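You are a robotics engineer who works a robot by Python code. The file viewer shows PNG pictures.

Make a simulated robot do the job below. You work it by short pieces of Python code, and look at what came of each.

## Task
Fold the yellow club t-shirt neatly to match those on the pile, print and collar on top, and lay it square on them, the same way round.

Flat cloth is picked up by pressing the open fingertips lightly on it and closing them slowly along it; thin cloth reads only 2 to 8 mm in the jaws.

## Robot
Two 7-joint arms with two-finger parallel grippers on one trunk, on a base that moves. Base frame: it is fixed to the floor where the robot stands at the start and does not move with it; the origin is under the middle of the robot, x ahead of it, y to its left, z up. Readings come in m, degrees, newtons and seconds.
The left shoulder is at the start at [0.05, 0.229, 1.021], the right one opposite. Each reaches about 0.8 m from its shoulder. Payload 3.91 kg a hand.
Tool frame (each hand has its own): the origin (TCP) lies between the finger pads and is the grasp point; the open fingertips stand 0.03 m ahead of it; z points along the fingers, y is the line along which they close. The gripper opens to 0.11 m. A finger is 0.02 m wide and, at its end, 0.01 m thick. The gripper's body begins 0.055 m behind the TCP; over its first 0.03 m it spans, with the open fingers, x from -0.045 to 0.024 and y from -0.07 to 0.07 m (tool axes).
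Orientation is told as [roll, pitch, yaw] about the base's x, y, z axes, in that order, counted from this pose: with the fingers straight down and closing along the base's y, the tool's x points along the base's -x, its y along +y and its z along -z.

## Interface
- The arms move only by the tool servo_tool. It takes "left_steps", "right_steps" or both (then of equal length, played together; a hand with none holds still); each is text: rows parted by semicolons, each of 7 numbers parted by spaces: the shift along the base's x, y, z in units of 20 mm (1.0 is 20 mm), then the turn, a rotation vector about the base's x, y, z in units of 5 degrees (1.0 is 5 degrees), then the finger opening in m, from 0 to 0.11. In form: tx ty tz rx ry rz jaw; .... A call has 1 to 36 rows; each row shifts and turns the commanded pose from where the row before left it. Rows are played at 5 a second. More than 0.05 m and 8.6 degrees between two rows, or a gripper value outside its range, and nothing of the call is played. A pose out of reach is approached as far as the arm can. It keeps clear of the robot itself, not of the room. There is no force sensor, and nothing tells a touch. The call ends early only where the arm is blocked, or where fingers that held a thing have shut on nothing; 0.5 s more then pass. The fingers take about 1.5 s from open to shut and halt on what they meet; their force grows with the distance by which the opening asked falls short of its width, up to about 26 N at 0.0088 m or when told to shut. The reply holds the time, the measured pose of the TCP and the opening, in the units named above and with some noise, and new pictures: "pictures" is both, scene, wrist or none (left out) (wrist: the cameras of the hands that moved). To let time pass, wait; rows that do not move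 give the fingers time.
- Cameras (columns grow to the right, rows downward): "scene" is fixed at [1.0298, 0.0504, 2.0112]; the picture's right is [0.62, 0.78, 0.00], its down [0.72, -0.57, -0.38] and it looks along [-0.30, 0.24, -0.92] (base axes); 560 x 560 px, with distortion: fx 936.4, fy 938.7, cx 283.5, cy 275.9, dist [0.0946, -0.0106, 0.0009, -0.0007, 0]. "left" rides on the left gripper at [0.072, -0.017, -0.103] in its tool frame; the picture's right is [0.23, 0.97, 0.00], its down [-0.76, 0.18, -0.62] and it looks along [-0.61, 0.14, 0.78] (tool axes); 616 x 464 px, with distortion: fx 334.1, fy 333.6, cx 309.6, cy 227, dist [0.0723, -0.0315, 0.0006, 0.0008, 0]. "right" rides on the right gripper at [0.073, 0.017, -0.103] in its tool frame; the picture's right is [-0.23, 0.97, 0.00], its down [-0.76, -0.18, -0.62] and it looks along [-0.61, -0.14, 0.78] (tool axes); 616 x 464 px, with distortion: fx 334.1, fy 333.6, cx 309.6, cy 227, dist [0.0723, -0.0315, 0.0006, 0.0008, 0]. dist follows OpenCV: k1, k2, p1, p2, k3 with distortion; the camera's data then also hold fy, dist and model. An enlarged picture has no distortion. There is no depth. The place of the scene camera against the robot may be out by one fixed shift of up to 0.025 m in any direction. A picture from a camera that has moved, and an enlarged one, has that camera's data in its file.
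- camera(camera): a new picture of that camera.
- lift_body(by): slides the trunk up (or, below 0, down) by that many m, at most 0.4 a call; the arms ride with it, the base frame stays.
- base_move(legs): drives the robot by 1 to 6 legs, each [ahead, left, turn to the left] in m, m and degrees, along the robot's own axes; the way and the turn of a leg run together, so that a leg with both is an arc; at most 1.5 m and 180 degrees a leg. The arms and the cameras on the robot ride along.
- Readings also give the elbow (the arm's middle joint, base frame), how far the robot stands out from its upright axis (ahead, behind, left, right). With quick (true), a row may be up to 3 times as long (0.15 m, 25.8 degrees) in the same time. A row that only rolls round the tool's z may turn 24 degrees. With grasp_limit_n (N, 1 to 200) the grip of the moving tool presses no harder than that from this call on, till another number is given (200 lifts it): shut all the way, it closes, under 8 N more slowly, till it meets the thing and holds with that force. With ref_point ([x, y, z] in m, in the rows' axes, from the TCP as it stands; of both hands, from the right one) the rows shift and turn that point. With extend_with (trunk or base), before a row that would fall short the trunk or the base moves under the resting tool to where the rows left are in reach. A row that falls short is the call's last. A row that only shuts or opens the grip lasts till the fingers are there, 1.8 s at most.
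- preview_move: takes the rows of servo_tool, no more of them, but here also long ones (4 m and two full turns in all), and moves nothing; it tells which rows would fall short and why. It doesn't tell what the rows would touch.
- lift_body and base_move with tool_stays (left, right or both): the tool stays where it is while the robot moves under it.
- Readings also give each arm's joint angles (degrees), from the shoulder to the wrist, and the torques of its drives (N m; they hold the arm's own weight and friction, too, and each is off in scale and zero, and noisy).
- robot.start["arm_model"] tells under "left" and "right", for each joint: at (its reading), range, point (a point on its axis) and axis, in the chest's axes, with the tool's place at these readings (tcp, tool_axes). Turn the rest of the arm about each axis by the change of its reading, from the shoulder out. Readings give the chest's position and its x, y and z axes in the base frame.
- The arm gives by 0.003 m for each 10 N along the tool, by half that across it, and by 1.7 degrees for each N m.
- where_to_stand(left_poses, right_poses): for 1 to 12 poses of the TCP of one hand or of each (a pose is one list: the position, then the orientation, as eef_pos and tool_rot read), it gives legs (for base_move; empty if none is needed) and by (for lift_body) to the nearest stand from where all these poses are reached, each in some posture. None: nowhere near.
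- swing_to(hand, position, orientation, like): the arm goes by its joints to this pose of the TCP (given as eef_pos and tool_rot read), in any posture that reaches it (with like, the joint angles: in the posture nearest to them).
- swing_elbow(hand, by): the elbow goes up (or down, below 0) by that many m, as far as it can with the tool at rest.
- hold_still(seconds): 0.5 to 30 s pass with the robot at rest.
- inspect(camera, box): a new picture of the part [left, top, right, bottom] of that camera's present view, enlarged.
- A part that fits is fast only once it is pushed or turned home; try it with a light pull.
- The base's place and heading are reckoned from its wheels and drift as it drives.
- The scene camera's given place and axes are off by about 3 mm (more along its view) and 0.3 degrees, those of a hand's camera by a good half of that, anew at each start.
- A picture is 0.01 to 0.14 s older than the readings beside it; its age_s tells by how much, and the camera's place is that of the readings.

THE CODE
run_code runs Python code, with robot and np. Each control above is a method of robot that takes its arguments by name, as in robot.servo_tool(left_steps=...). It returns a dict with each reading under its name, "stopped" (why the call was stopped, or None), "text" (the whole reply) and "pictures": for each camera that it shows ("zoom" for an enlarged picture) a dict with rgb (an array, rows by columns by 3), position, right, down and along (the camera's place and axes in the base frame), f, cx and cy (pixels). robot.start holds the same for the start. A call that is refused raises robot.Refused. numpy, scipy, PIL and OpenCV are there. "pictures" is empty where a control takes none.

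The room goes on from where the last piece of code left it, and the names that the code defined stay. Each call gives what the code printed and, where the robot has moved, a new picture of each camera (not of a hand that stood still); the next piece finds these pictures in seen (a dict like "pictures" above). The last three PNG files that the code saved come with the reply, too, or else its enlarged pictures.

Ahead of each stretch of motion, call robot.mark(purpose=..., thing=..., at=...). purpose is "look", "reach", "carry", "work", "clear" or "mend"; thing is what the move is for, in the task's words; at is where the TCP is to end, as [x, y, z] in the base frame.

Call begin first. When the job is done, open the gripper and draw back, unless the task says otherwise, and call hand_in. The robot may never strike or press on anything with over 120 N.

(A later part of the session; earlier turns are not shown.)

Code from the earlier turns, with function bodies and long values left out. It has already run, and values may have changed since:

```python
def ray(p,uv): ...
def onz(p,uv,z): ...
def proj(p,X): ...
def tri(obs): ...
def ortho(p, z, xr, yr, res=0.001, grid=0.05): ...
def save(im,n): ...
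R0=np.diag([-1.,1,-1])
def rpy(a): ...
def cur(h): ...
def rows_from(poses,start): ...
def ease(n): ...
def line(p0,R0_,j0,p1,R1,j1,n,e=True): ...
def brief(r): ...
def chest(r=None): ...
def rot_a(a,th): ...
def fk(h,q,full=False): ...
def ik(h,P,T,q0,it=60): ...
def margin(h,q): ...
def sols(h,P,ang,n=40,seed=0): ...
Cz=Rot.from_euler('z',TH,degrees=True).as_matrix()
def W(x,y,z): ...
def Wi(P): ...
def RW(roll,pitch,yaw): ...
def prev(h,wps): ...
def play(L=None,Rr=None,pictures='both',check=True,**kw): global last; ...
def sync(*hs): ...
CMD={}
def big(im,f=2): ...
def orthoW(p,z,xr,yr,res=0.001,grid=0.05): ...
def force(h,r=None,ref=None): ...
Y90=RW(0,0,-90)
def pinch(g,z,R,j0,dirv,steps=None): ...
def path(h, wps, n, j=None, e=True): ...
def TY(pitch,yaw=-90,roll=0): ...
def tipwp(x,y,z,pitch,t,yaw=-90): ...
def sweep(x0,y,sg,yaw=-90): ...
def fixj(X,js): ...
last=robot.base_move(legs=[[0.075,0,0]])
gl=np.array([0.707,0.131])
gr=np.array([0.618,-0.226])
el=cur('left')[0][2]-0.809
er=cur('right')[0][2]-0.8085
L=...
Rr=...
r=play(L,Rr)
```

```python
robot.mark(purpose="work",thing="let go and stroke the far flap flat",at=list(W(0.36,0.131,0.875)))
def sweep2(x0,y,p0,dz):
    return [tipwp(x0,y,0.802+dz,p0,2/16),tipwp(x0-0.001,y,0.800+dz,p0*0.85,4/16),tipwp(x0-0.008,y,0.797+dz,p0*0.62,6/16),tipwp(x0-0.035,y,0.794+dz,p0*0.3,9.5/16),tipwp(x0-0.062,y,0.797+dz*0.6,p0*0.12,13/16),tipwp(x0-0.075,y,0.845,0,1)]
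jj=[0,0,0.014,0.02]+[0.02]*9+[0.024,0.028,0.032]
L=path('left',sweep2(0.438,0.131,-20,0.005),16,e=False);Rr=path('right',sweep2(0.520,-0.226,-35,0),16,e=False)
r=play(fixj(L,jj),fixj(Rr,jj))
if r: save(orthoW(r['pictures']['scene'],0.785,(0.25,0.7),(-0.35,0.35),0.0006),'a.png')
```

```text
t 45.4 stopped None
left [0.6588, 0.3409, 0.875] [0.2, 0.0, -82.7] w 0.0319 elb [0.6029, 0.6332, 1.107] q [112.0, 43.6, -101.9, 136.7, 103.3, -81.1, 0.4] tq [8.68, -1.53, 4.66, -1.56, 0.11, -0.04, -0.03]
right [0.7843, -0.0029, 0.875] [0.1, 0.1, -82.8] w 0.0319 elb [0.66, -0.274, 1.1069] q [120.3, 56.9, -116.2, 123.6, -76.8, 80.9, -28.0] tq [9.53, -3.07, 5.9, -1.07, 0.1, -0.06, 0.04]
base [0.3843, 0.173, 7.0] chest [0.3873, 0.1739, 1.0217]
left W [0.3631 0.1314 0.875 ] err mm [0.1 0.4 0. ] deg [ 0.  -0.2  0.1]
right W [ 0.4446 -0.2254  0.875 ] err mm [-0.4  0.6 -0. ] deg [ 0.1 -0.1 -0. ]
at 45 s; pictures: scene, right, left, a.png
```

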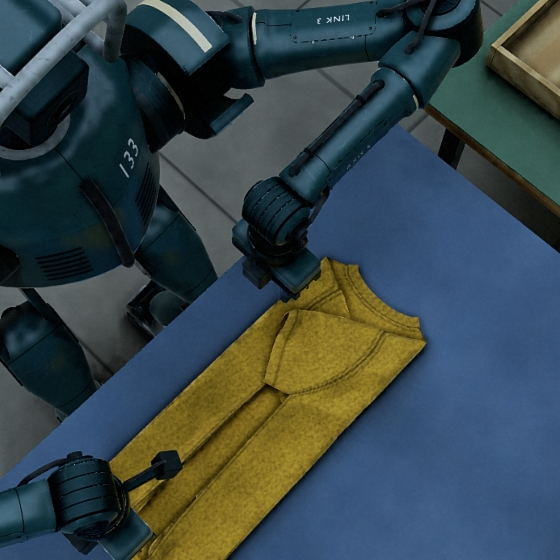

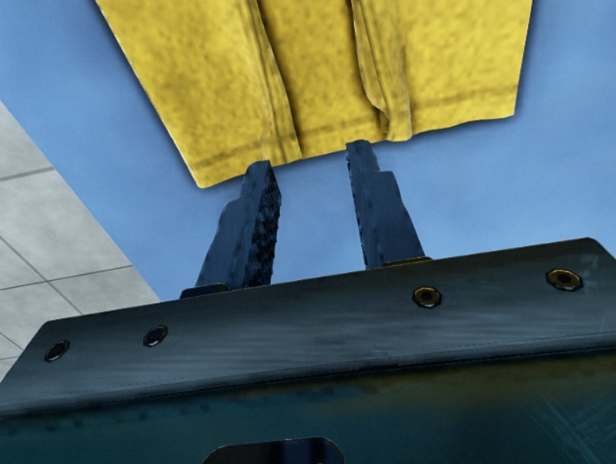

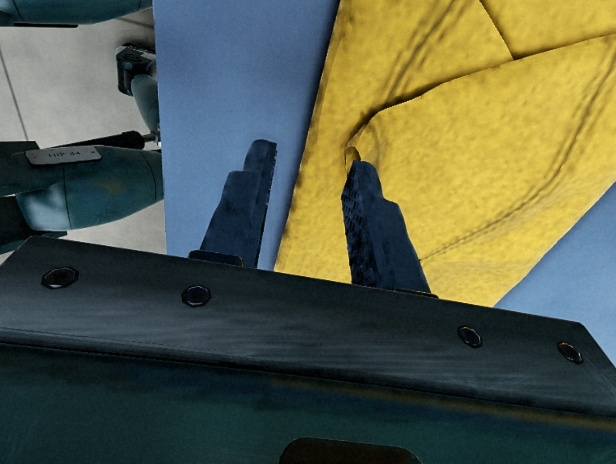

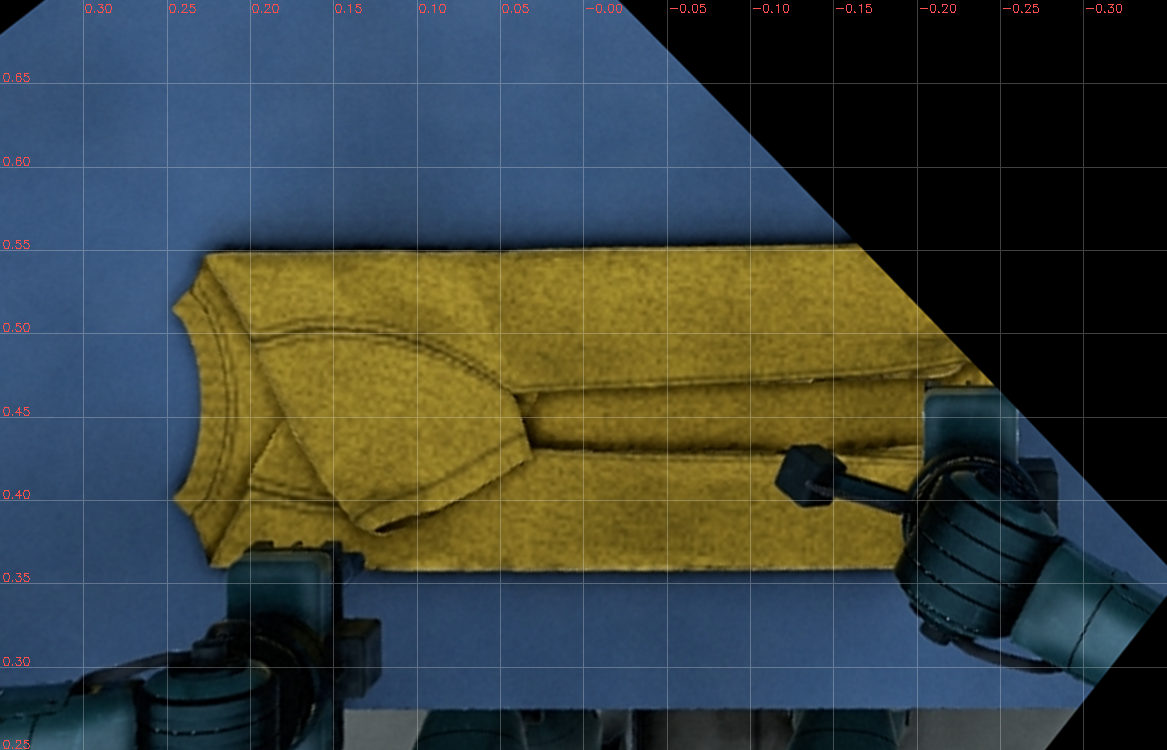

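```python
Pr=seen['right'];Pl=seen['left'];PS=seen['scene']
save(np.hstack([orthoW(Pl,0.786,(0.3,0.6),(-0.05,0.25),0.0005),orthoW(Pr,0.785,(0.3,0.6),(-0.3,-0.12),0.0005)]),'a.png')
def prev2(wl,wr):
    return robot.preview_move(left_steps=rows_from([(W(*a),b,0.04) for a,b in wl],CMD['left']),right_steps=rows_from([(W(*a),b,0.04) for a,b in wr],CMD['right']))['text']
for yl,yr in((-180,-180),(-180,0),(0,0)):
  for xn,xf in ((0.382,0.532),(0.39,0.525)):
    ml=(yl-90)/2;mr=(yr-90)/2
    wl=[((0.48,0.0,0.88),TY(0,ml)),((xf,-0.1,0.87),TY(0,yl)),((xf,-0.225,0.86),TY(0,yl)),((xf,-0.225,0.81),TY(0,yl)),((xf,-0.12,0.93),TY(0,yl)),((xf,0.0,0.96),TY(0,yl)),((xf,0.12,0.92),TY(0,yl)),((xf,0.2,0.83),TY(0,yl)),((xf,0.28,0.83),TY(0,yl))]
    wr=[((0.40,-0.225,0.88),TY(0,mr)),((xn,-0.225,0.87),TY(0,yr))]+[((xn,)+a[1:],TY(0,yr)) for a,b in wl[2:]]
    print(yl,yr,xn,xf,prev2(wl,wr),'\n')
```

```text
-180 -180 0.382 0.532 left hand would fall short: row 3, 4, 5 (row 3: joint 2 at its end (1 is at the shoulder); short by 0.043 m and 0.0 degrees; another posture of the arm reaches the last pose; with extend_with the robot looks for a place from which the rows are in reach)
right hand would fall short: row 9 (row 9: joint 2 at its end (1 is at the shoulder); short by 0.068 m and 0.0 degrees; no clear posture reaches the last pose from here; it does with the base -0.141 m ahead and 0.141 to the left; with extend_with the robot looks for a place from which the rows are in reach) 

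-180 -180 0.39 0.525 left hand would fall short: row 3, 4, 5 (row 3: joint 2 at its end (1 is at the shoulder); short by 0.04 m and 0.0 degrees; another posture of the arm reaches the last pose; with extend_with the robot looks for a place from which the rows are in reach)
right hand would fall short: row 9 (row 9: joint 2 at its end (1 is at the shoulder); short by 0.067 m and 0.0 degrees; no clear posture reaches the last pose from here; it does with the base 0.141 m ahead and 0.141 to the left; with extend_with the robot looks for a place from which the rows are in reach) 

-180 0 0.382 0.532 left hand would fall short: row 3, 4, 5 (row 3: joint 2 at its end (1 is at the shoulder); short by 0.043 m and 0.0 degrees; another posture of the arm reaches the last pose; with extend_with the robot looks for a place from which the rows are in reach)
right hand would fall short: row 9 (row 9: joint 2 at its end (1 is at the shoulder); short by 0.068 m and 0.0 degrees; no clear posture reaches the last pose from here; it does with the base -0.141 m ahead and 0.141 to the left; with extend_with the robot looks for a place from which the rows are in reach) 

-180 0 0.39 0.525 left hand would fall short: row 3, 4, 5 (row 3: joint 2 at its end (1 is at the shoulder); short by 0.04 m and 0.0 degrees; another posture of the arm reaches the last pose; with extend_with the robot looks for a place from which the rows are in reach)
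right hand would fall short: row 9 (row 9: joint 2 at its end (1 is at the shoulder); short by 0.067 m and 0.0 degrees; no clear posture reaches the last pose from here; it does with the base -0.141 m ahead and 0.141 to the left; with extend_with the robot looks for a place from which the rows are in reach) 

0 0 0.382 0.532 left hand would fall short: row 3, 4, 5 (row 3: joint 2 at its end (1 is at the shoulder); short by 0.044 m and 0.0 degrees; another posture of the arm reaches the last pose; with extend_with the robot looks for a place from which the rows are in reach)
right hand would fall short: row 9 (row 9: joint 2 at its end (1 is at the shoulder); short by 0.068 m and 0.0 degrees; no clear posture reaches the last pose from here; it does with the base -0.141 m ahead and 0.141 to the left; with extend_with the robot looks for a place from which the rows are in reach) 

0 0 0.39 0.525 left hand would fall short: row 3, 4, 5 (row 3: joint 2 at its end (1 is at the shoulder); short by 0.04 m and 0.0 degrees; another posture of the arm reaches the last pose; with extend_with the robot looks for a place from which the rows are in reach)
right hand would fall short: row 5, 9 (row 5: the arm would meet the other arm; short by 0.159 m and 0.0 degrees; no clear posture reaches the last pose from here; it does with the base -0.141 m ahead and 0.141 to the left; with extend_with the robot looks for a place from which the rows are in reach)
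at 45 s; pictures: scene, a.png
```

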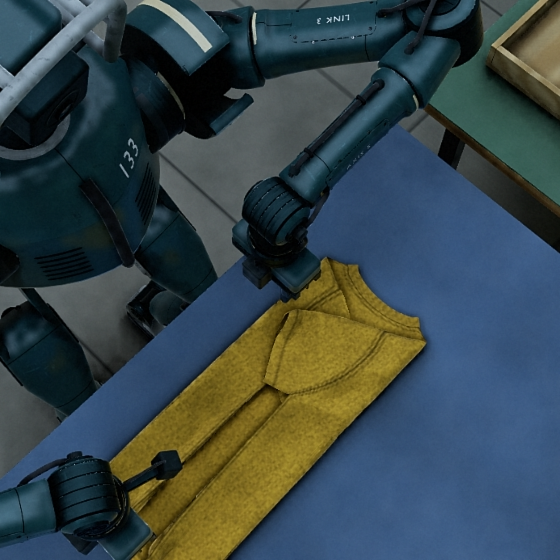

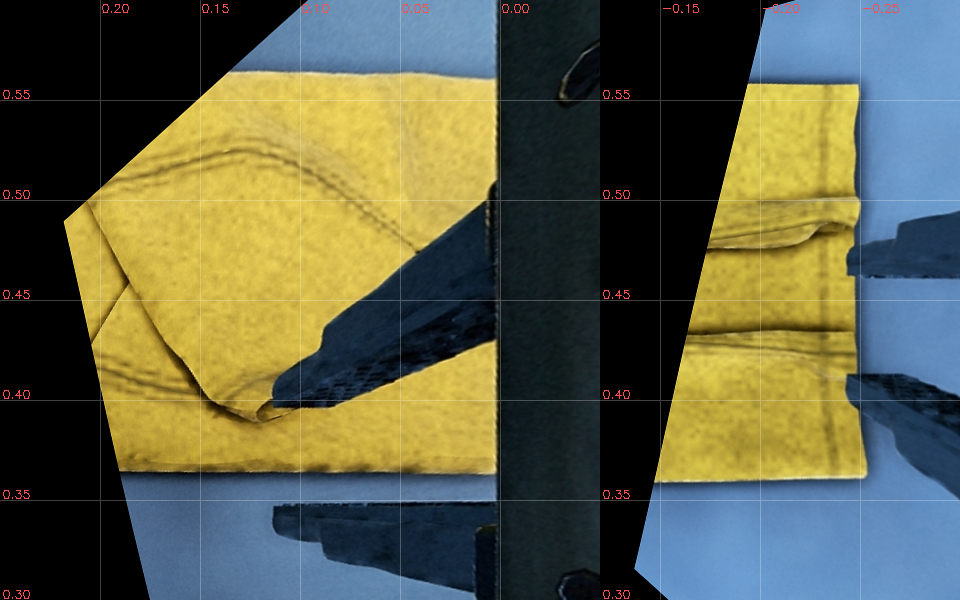

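```python
Y180=TY(0,-180)
gl=np.array([0.535,-0.218]);gr=np.array([0.384,-0.220])
robot.mark(purpose="reach",thing="hem corners of the yellow t-shirt",at=list(W(*gr,0.815)))
last=robot.base_move(legs=[[0.0,-0.08,0]]);brief(last);sync()
print(Wi(last['chest position']))
L=path('left',[((0.47,-0.03,0.885),TY(0,-130),0.4),((0.532,-0.15,0.87),TY(0,-168),0.75),((*gl,0.85),Y180,1)],15,j=[0.032,0.04,0.05,0.05])
Rr=path('right',[((0.40,-0.275,0.875),TY(0,-135),0.4),((0.384,-0.235,0.865),TY(0,-174),0.75),((*gr,0.85),Y180,1)],15,j=[0.032,0.04,0.05,0.05])
r=play(L,Rr)
if r:
    Pl=r['pictures']['left'];Pr=r['pictures']['right']
    save(np.hstack([orthoW(Pl,0.785,(0.3,0.6),(-0.32,-0.08),0.0005),orthoW(Pr,0.785,(0.3,0.6),(-0.32,-0.08),0.0005)]),'a.png')
```

```text
t 46.8 stopped None
left [0.6687, 0.2622, 0.8746] [0.2, 0.1, -82.8] w 0.0319 elb [0.613, 0.554, 1.1069] q [111.9, 43.5, -102.0, 136.6, 103.3, -81.1, 0.4] tq [9.07, -1.15, 5.14, -1.21, 0.03, 0.08, -0.09]
right [0.7942, -0.0814, 0.8752] [0.2, 0.0, -82.9] w 0.0319 elb [0.6701, -0.353, 1.1069] q [120.3, 56.8, -116.2, 123.5, -76.8, 80.9, -27.9] tq [9.52, -3.33, 6.2, -0.77, 0.1, -0.03, 0.13]
base [0.3965, 0.0924, 7.3] chest [0.397, 0.0954, 1.0218]
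[ 0.07263021 -0.07932851  1.0218    ]
Traceback (most recent call last):
  File "code32", line 9, in <module>
    r=play(L,Rr)
  File "code13", line 11, in play
    last=robot.servo_tool(pictures=pictures,**a,**kw)
Refused: row 6 steps farther than a row can; nothing moved
at 47 s; pictures: scene, right, left
```

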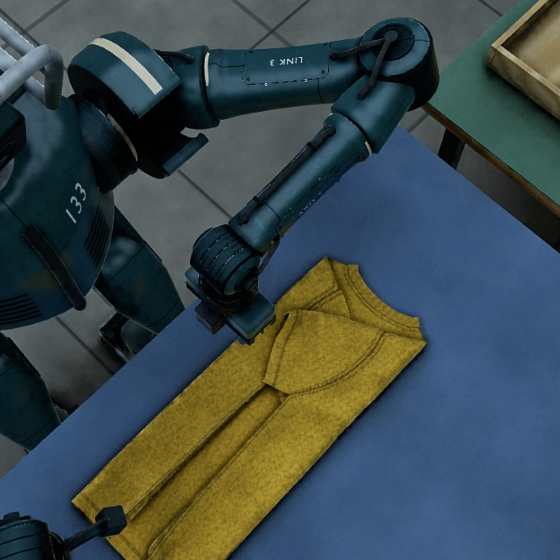

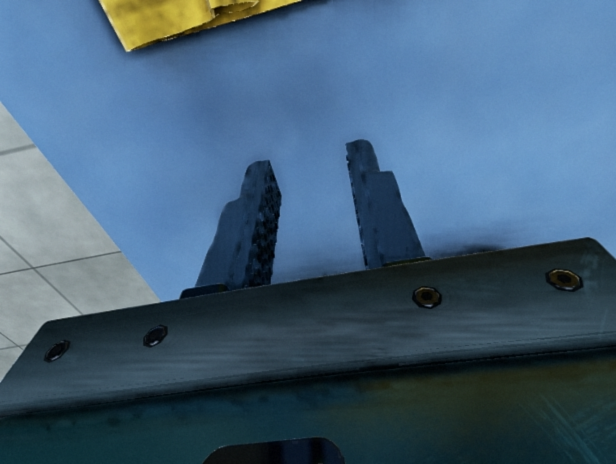

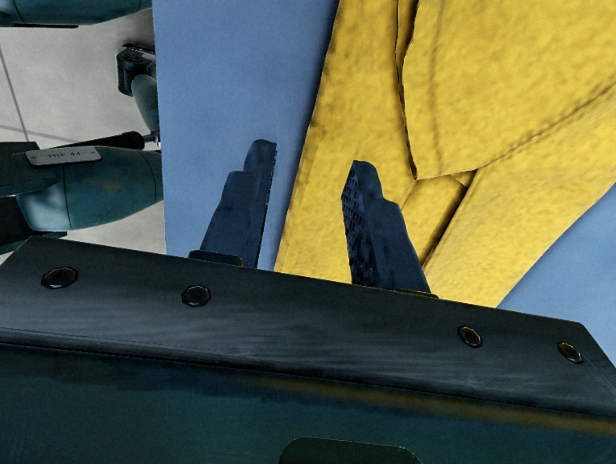

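```python
save(orthoW(seen['scene'],0.786,(0.25,0.7),(-0.35,0.35),0.0006),'b.png')
L=path('left',[((0.47,-0.03,0.885),TY(0,-130),0.4),((0.532,-0.15,0.87),TY(0,-165),0.75),((*gl,0.85),Y180,1)],16,j=[0.032,0.04,0.05,0.05])
Rr=path('right',[((0.40,-0.275,0.875),TY(0,-130),0.4),((0.384,-0.235,0.865),TY(0,-165),0.75),((*gr,0.85),Y180,1)],16,j=[0.032,0.04,0.05,0.05])
r=play(L,Rr)
if r:
    Pl=r['pictures']['left'];Pr=r['pictures']['right']
    save(np.hstack([orthoW(Pl,0.785,(0.3,0.6),(-0.32,-0.08),0.0005),orthoW(Pr,0.785,(0.3,0.6),(-0.32,-0.08),0.0005)]),'a.png')
```

```text
t 50.6 stopped None
left [0.8726, 0.0147, 0.8502] [-0.1, 0.2, -172.6] w 0.05 elb [0.7221, 0.275, 1.051] q [96.1, -13.5, -95.6, 58.2, 98.5, -87.3, -108.7] tq [13.86, 1.0, 5.46, -0.28, -0.07, 0.08, 0.1]
right [0.7235, -0.0059, 0.8502] [0.0, 0.0, -172.6] w 0.0499 elb [0.711, -0.288, 1.1441] q [122.3, 41.0, -119.7, 133.9, -76.9, 68.8, 83.9] tq [9.47, -0.89, 5.03, -0.74, 0.1, -0.06, 0.03]
base [0.3965, 0.0921, 7.3] chest [0.3971, 0.095, 1.0218]
left W [ 0.5344 -0.219   0.8502] err mm [-0.6 -1.   0.2] deg [ 0.1 -0.2  0.2]
right W [ 0.3839 -0.2208  0.8502] err mm [-0.1 -0.8  0.2] deg [0.  0.  0.2]
at 51 s; pictures: scene, right, left, b.png, a.png
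```

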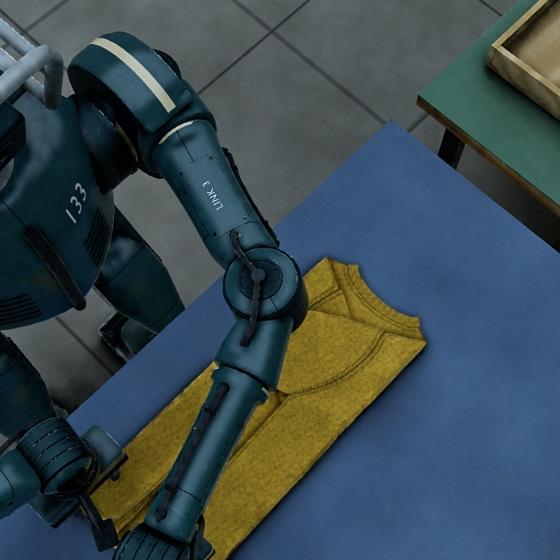

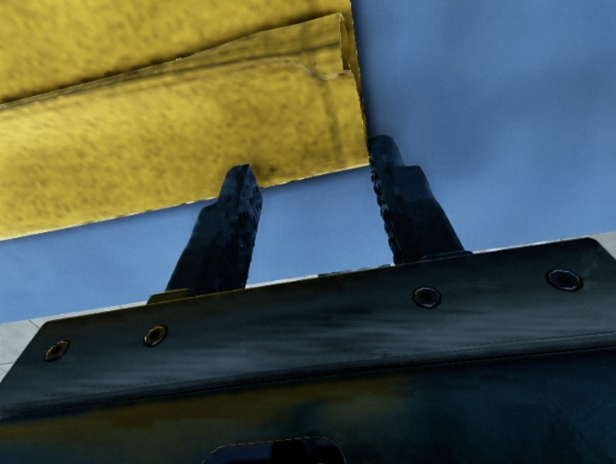

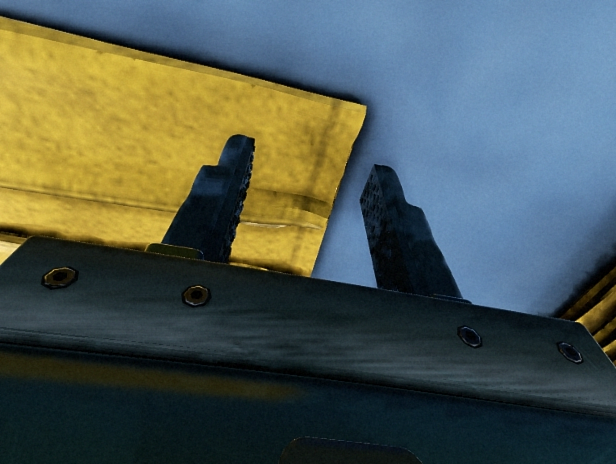

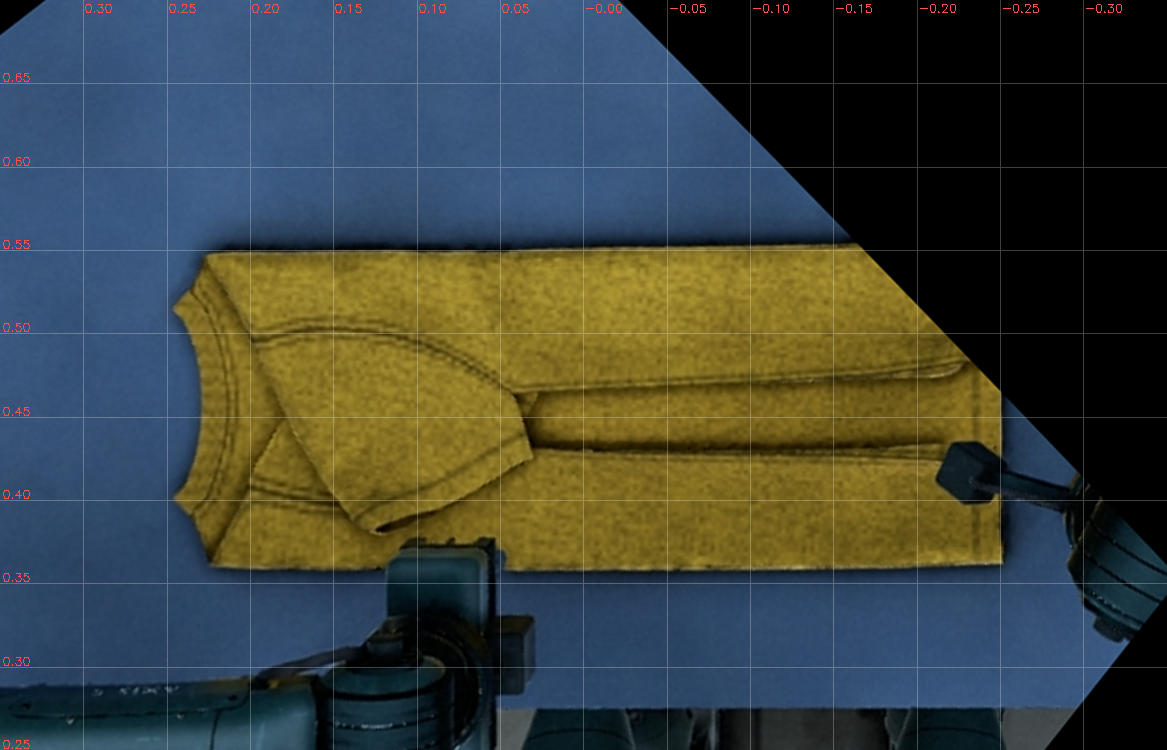

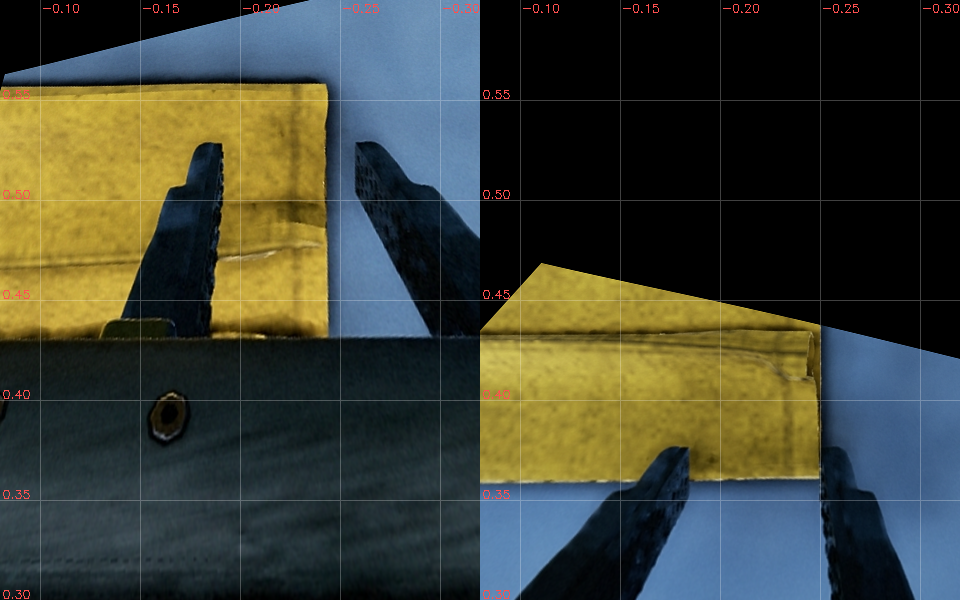

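```python
gl=np.array([0.535,-0.211]);gr=np.array([0.383,-0.217])
L=line(*CMD['left'],0.05,W(*gl,0.812),Y180,0.05,4);Rr=line(*CMD['right'],0.05,W(*gr,0.811),Y180,0.05,4)
r=play(L,Rr,pictures='none')
el=cur('left')[0][2]-0.812;er=cur('right')[0][2]-0.811
if el>0.0012 and er>0.0012:
    robot.mark(purpose="work",thing="pinch the hem of the yellow t-shirt",at=list(W(gr[0],gr[1]+0.022,0.812)))
    r=play(pinch(gl,0.812+el-0.003,Y180,0.05,(0,1)),pinch(gr,0.811+er-0.003,Y180,0.05,(0,1)))
```

```text
t 51.7 stopped None
left [0.8717, 0.0219, 0.8148] [0.1, 0.4, -172.6] w 0.05 elb [0.7251, 0.2831, 1.037] q [93.4, -12.0, -99.0, 60.5, 97.4, -83.0, -108.0] tq [11.2, 0.93, 3.14, -0.12, -0.11, -0.28, 0.06]
right [0.7218, -0.003, 0.8136] [0.1, 0.3, -172.6] w 0.0499 elb [0.7261, -0.276, 1.128] q [117.2, 38.7, -122.9, 133.9, -84.6, 65.1, 87.7] tq [7.4, -2.02, 3.58, 0.44, 0.26, -0.42, 0.12]
base [0.3965, 0.092, 7.2] chest [0.3966, 0.0947, 1.0225]
left W [ 0.5344 -0.2117  0.8148] err mm [-0.6 -0.7  2.8] deg [-0.  -0.4  0.2]
right W [ 0.3825 -0.2177  0.8136] err mm [-0.5 -0.7  2.6] deg [-0.1 -0.3  0.2]
t 53.6 stopped None
left [0.8691, 0.0434, 0.8145] [0.1, 0.1, -172.6] w 0.0083 elb [0.727, 0.3069, 1.038] q [93.5, -7.6, -98.7, 65.8, 97.0, -82.9, -107.2] tq [11.98, 1.12, 3.62, -0.41, -0.1, -0.37, 0.05]
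right [0.7197, 0.0187, 0.8135] [0.3, 0.1, -172.6] w 0.0086 elb [0.7381, -0.2531, 1.1298] q [115.9, 33.9, -120.7, 132.0, -83.5, 65.0, 90.7] tq [7.41, -1.47, 3.84, 0.27, 0.06, -0.72, 0.07]
base [0.3965, 0.0921, 7.3] chest [0.3966, 0.0947, 1.0221]
left W [ 0.5345 -0.1901  0.8145] err mm [-0.5 -1.1  2.7] deg [-0.1 -0.1  0.2]
right W [ 0.3832 -0.1959  0.8135] err mm [ 0.2 -0.9  2.9] deg [-0.3 -0.1  0.2]
at 54 s; pictures: scene, right, left
```

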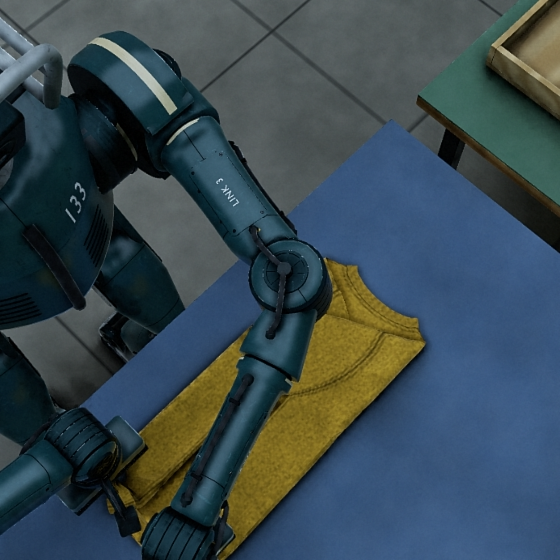

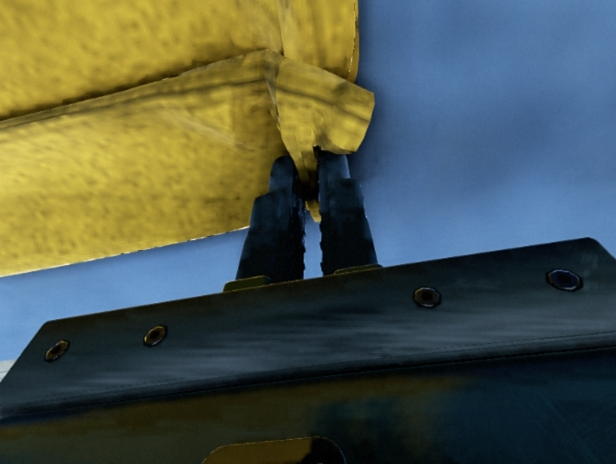

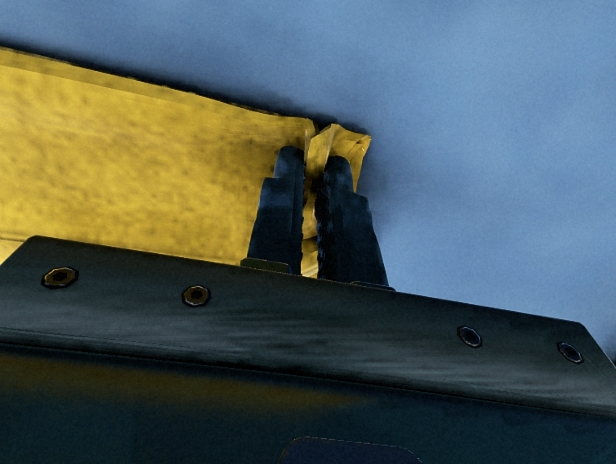

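```python
def tipR(x,y,z,R,t):
    zax=(Cz.T@R.as_matrix()@R0)[:,2]
    return (tuple(np.array([x,y,z])-0.03*zax),R,t)
def RL(roll): return TY(0,-180,roll)
robot.mark(purpose="work",thing="fold the hem of the yellow t-shirt up to the collar",at=list(W(0.383,0.205,0.84)))
def arc1(x,dy): return [tipR(x,-0.189+dy,0.81,RL(0),0.22),tipR(x,-0.16+dy,0.875,RL(-4),0.6),tipR(x,-0.105+dy,0.925,RL(-10),1)]
r=play(path('left',arc1(0.535,0.003),11),path('right',arc1(0.383,-0.003),11))
```

```text
t 56.4 stopped None
left [0.8579, 0.1355, 0.9548] [10.1, 0.0, -172.8] w 0.0079 elb [0.703, 0.425, 1.097] q [104.1, 14.8, -87.2, 84.2, 106.4, -88.1, -109.3] tq [13.52, 0.1, 6.67, -1.65, 0.0, 0.17, -0.07]
right [0.7079, 0.1106, 0.9548] [9.6, 0.2, -172.6] w 0.0081 elb [0.7189, -0.1501, 1.2129] q [129.6, 13.7, -103.8, 112.7, -55.0, 83.7, 89.1] tq [9.45, 0.87, 4.94, -1.99, 0.07, 0.02, 0.14]
base [0.3965, 0.0921, 7.3] chest [0.3971, 0.0948, 1.0219]
left W [ 0.5349 -0.0973  0.9548] err mm [-0.1 -0.5  0.3] deg [-0.1 -0.  -0. ]
right W [ 0.383  -0.1032  0.9548] err mm [-0.  -0.4  0.3] deg [ 0.4 -0.1  0.2]
at 57 s; pictures: scene, right, left
```

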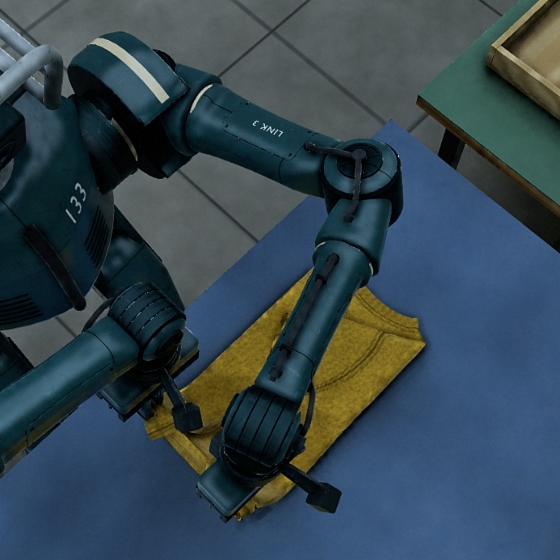

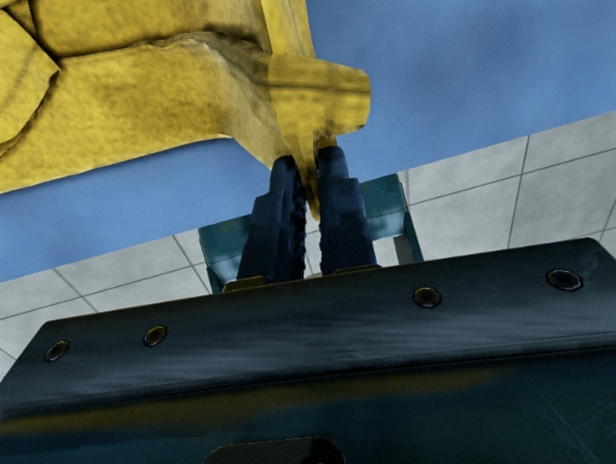

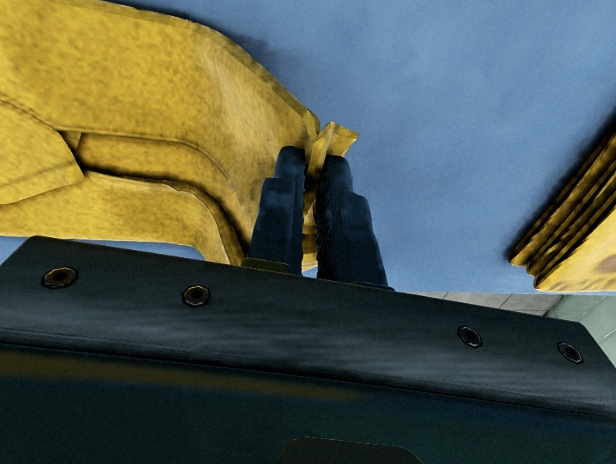

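```python
last=robot.base_move(legs=[[0.0,0.20,0]]);brief(last);sync()
print(Wi(last['chest position']),[Wi(cur(h)[0]).round(4) for h in('left','right')])
save(orthoW(last['pictures']['scene'],0.786,(0.25,0.7),(-0.35,0.35),0.0006),'b.png')
```

```text
t 58.9 stopped None
left [0.8323, 0.3293, 0.9542] [10.1, -0.1, -173.2] w 0.0079 elb [0.6789, 0.62, 1.0969] q [104.1, 14.9, -87.2, 84.2, 106.4, -88.1, -109.3] tq [14.22, 0.06, 6.75, -1.76, -0.02, 0.18, -0.02]
right [0.6823, 0.3049, 0.9542] [9.9, -0.1, -173.0] w 0.0081 elb [0.6921, 0.0463, 1.213] q [129.5, 13.4, -103.9, 112.3, -54.7, 84.0, 88.9] tq [9.49, 1.88, 5.28, -2.48, 0.12, 0.04, 0.07]
base [0.3714, 0.2894, 6.9] chest [0.3714, 0.2909, 1.0217]
[0.07173472 0.11783845 1.0217    ] [array([0.5338, 0.0982, 0.9542]), array([0.3819, 0.0928, 0.9542])]
at 59 s; pictures: scene, right, left, b.png
```

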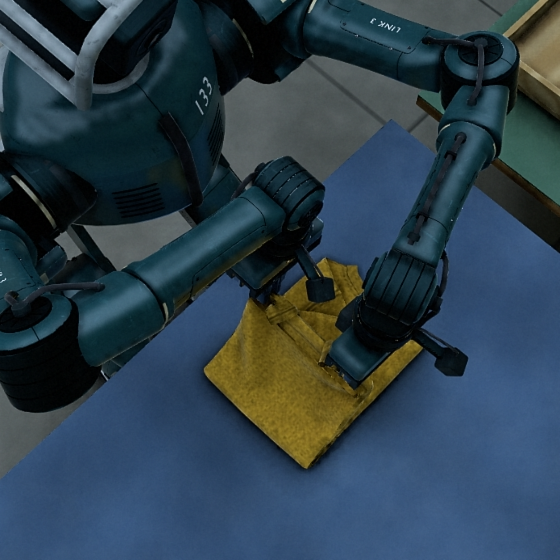

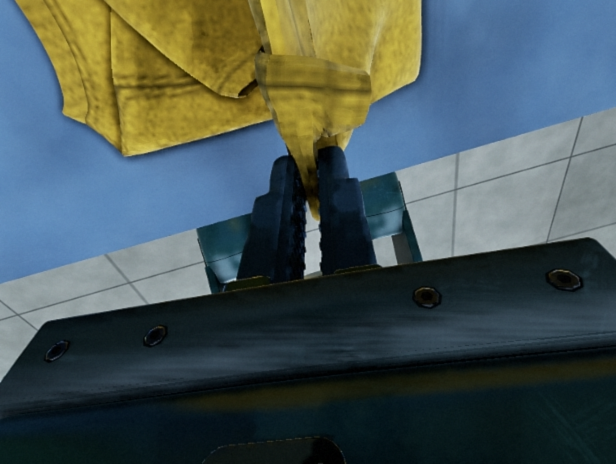

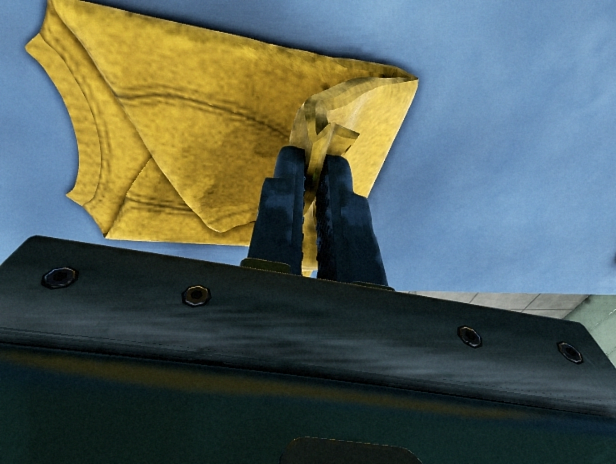

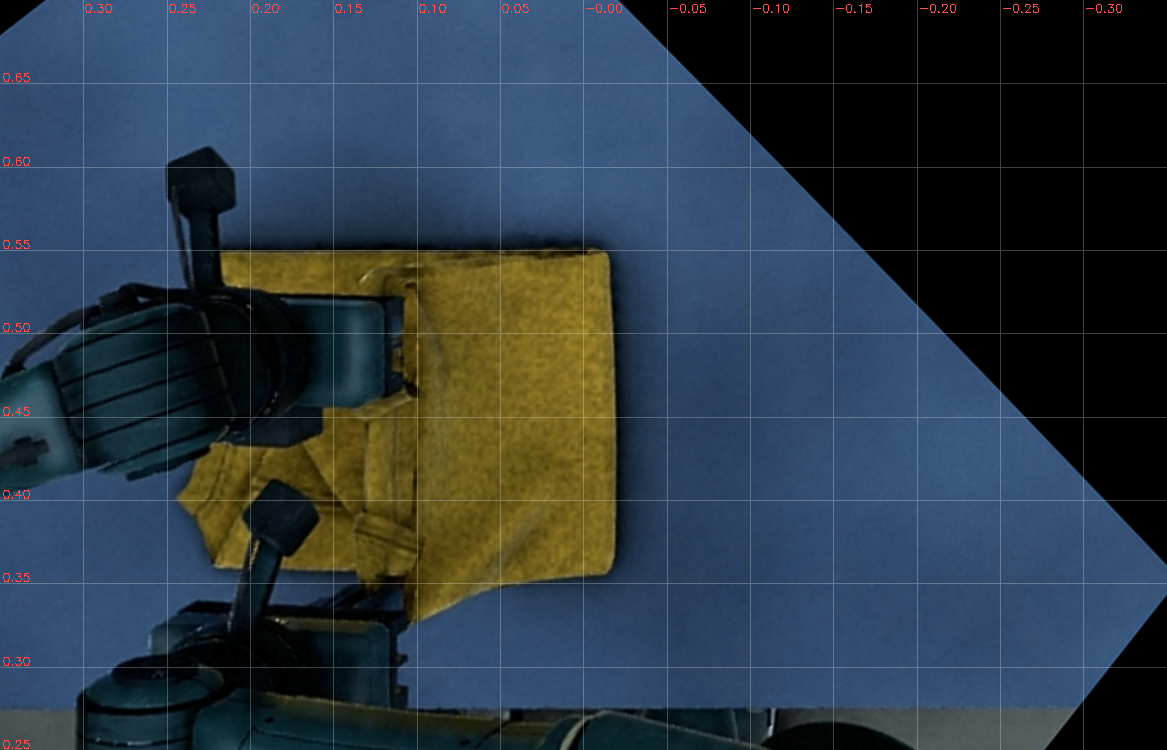

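```python
print('L',Wi(onz(last['pictures']['left'],[(26,47),(67,195),(107,238)],0.783)).round(4),'R',Wi(onz(last['pictures']['right'],[(63,113),(124,156)],0.783)).round(4))
def arc2(x,dy): return [tipR(x,0.135+dy,0.895,RL(-19),0.35),tipR(x,0.168+dy,0.85,RL(-29),0.72),tipR(x,0.185+dy,0.815,RL(-35),1)]
r=play(path('left',arc2(0.534,0.003),10),path('right',arc2(0.383,-0.002),10))
if r: save(orthoW(last['pictures']['scene'],0.79,(0.25,0.7),(-0.15,0.35),0.0006),'b.png')
```

```text
Traceback (most recent call last):
  File "code37", line 2, in <module>
    print('L',Wi(onz(last['pictures']['left'],[(26,47),(67,195),(107,238)],0.783)).round(4),'R',Wi(onz(last['pictures']['right'],[(63,113),(124,156)],0.783)).round(4))
                     ~~~~~~~~~~~~~~~~^^^^^^^^
KeyError: 'left'
at 59 s; pictures: none, as the robot has not moved
```

```python
pl=robot.camera(camera='left')['pictures']['left'];pr=robot.camera(camera='right')['pictures']['right']
print('L',Wi(onz(pl,[(26,47),(67,195),(107,238)],0.783)).round(4),'R',Wi(onz(pr,[(63,113),(124,156)],0.783)).round(4))
def arc2(x,dy): return [tipR(x,0.135+dy,0.895,RL(-19),0.35),tipR(x,0.168+dy,0.85,RL(-29),0.72),tipR(x,0.185+dy,0.815,RL(-35),1)]
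r=play(path('left',arc2(0.534,0.003),10),path('right',arc2(0.383,-0.002),10))
if r: save(orthoW(last['pictures']['scene'],0.79,(0.25,0.7),(-0.15,0.35),0.0006),'b.png')
```

```text
L [[0.5194 0.2531 0.783 ]
 [0.4037 0.2528 0.783 ]
 [0.3557 0.2295 0.783 ]] R [[0.4058 0.2433 0.783 ]
 [0.3647 0.2229 0.783 ]]
t 62.0 stopped None
left [0.8185, 0.4363, 0.8397] [34.8, 0.0, -173.0] w 0.0077 elb [0.5951, 0.7588, 0.9888] q [81.1, 45.6, -83.2, 102.4, 104.8, -63.3, -128.3] tq [13.12, 0.32, 6.9, 0.52, 0.14, 0.52, 0.01]
right [0.6693, 0.4125, 0.8398] [35.2, -0.1, -172.9] w 0.0079 elb [0.695, 0.242, 1.1002] q [107.8, -23.6, -109.8, 78.6, -64.3, 103.1, 94.3] tq [9.73, 2.58, 5.22, -1.07, 0.17, 0.45, 0.11]
base [0.3714, 0.2897, 6.9] chest [0.3712, 0.2914, 1.0217]
left W [0.5335 0.2061 0.8397] err mm [-0.5  0.8  0.1] deg [ 0.2  0.  -0.2]
right W [0.3825 0.2011 0.8398] err mm [-0.5  0.9  0.2] deg [-0.2  0.1 -0.1]
at 62 s; pictures: scene, right, left, b.png
```

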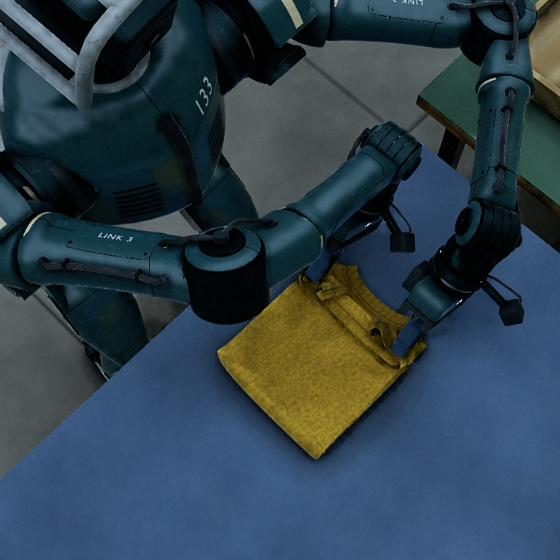

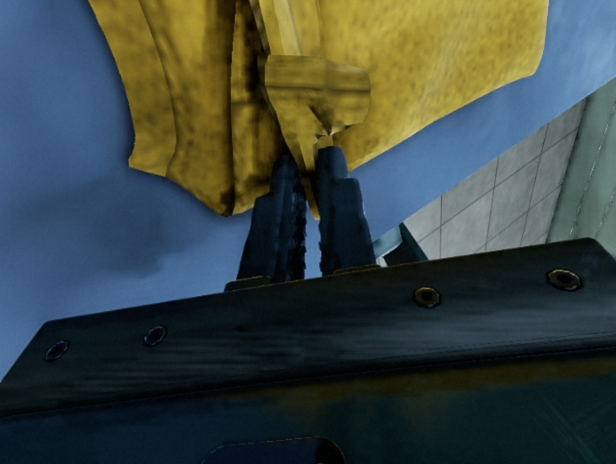

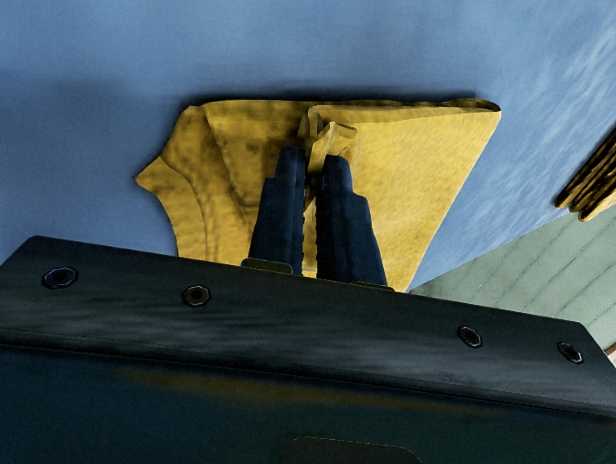

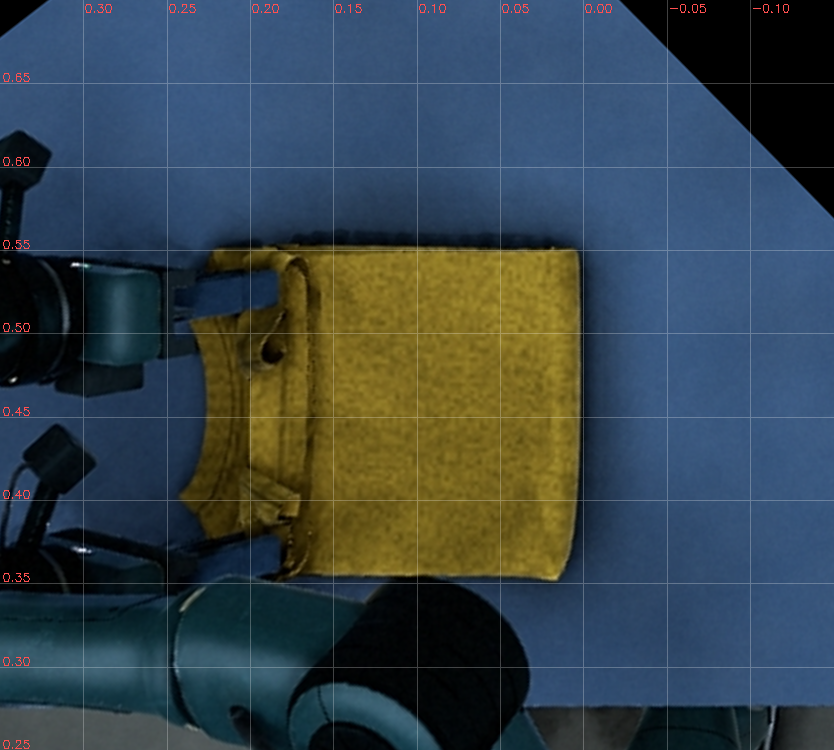

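```python
robot.mark(purpose="work",thing="let go and stroke the hem flat",at=list(W(0.383,0.265,0.88)))
def sweep3(x,y0):
    return [tipR(x,y0,0.808,RL(-29),2/15),tipR(x,y0+0.007,0.805,RL(-21),4/15),tipR(x,y0+0.035,0.801,RL(-11),8/15),tipR(x,y0+0.068,0.800,RL(-3),12/15),tipR(x,y0+0.08,0.85,RL(0),1)]
jj=[0.016,0.024]+[0.024]*10+[0.028,0.032,0.036]
L=path('left',sweep3(0.534,0.189),15,e=False);Rr=path('right',sweep3(0.383,0.184),15,e=False)
r=play(fixj(L,jj),fixj(Rr,jj))
if r: save(orthoW(last['pictures']['scene'],0.79,(0.25,0.7),(-0.15,0.35),0.0006),'b.png')
```

```text
t 65.5 stopped None
left [0.8107, 0.4996, 0.8802] [0.0, -0.2, -173.1] w 0.0356 elb [0.621, 0.732, 1.0623] q [99.4, 38.8, -93.4, 100.3, 97.8, -91.2, -118.6] tq [12.73, -0.42, 6.76, -0.89, 0.03, -0.02, -0.04]
right [0.6616, 0.4759, 0.8803] [0.3, 0.1, -172.8] w 0.0362 elb [0.721, 0.1851, 1.116] q [108.8, -11.6, -96.8, 89.5, -71.2, 80.3, 98.0] tq [10.5, 2.64, 6.65, -1.21, 0.12, -0.06, 0.04]
base [0.3714, 0.2897, 6.9] chest [0.3713, 0.2918, 1.0217]
left W [0.5337 0.2698 0.8802] err mm [-0.3  0.8  0.2] deg [-0.   0.2 -0.3]
right W [0.3828 0.265  0.8803] err mm [-0.2  1.   0.3] deg [-0.3 -0.1 -0. ]
at 65 s; pictures: scene, right, left, b.png
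```

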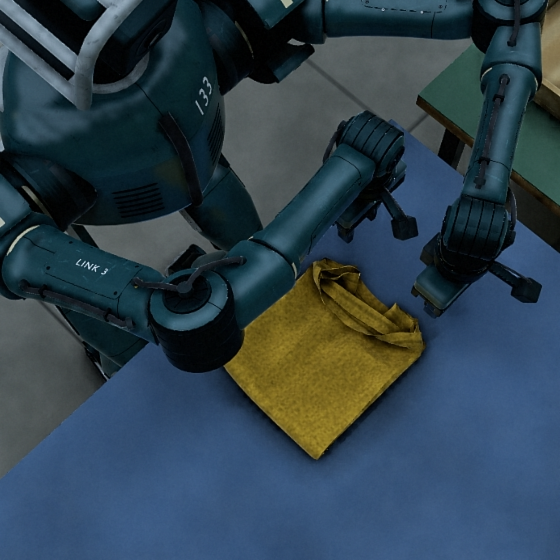

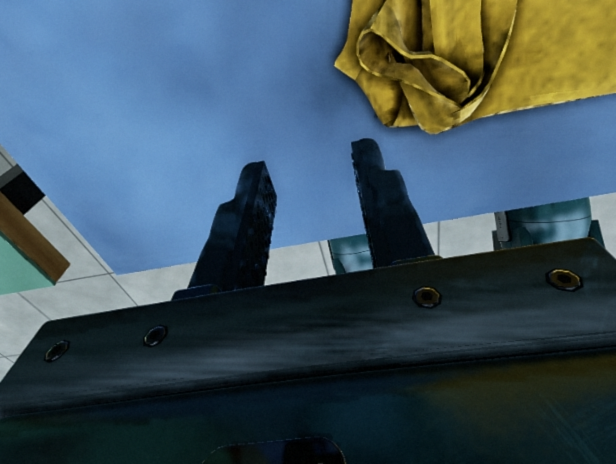

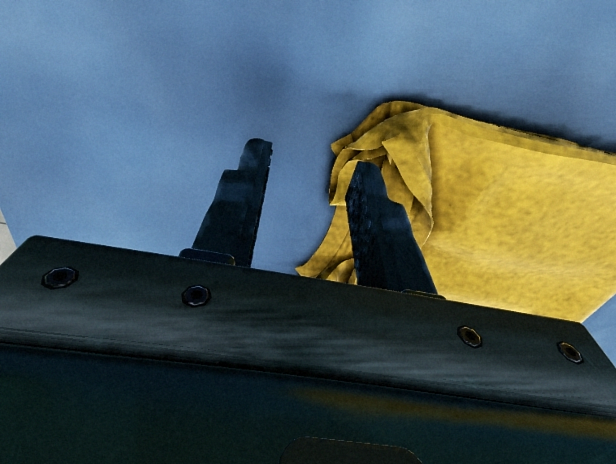

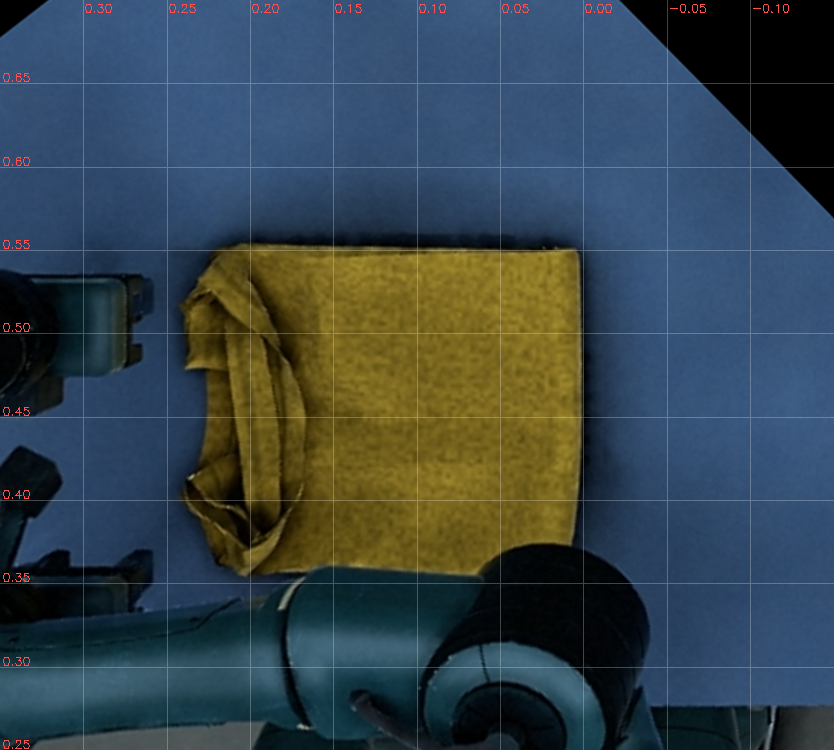

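```python
a=robot.inspect(camera='scene',box=[295,235,435,375])['pictures']['zoom']
b=robot.inspect(camera='right',box=[320,0,540,165])['pictures']['zoom']
c_=robot.inspect(camera='left',box=[270,90,500,290])['pictures']['zoom']
save(big(a['rgb']),'a.png');save(np.hstack([b['rgb'],c_['rgb']]),'b.png')
ZA,ZB,ZC=a,b,c_
```

```text
at 65 s; pictures: a.png, b.png
```

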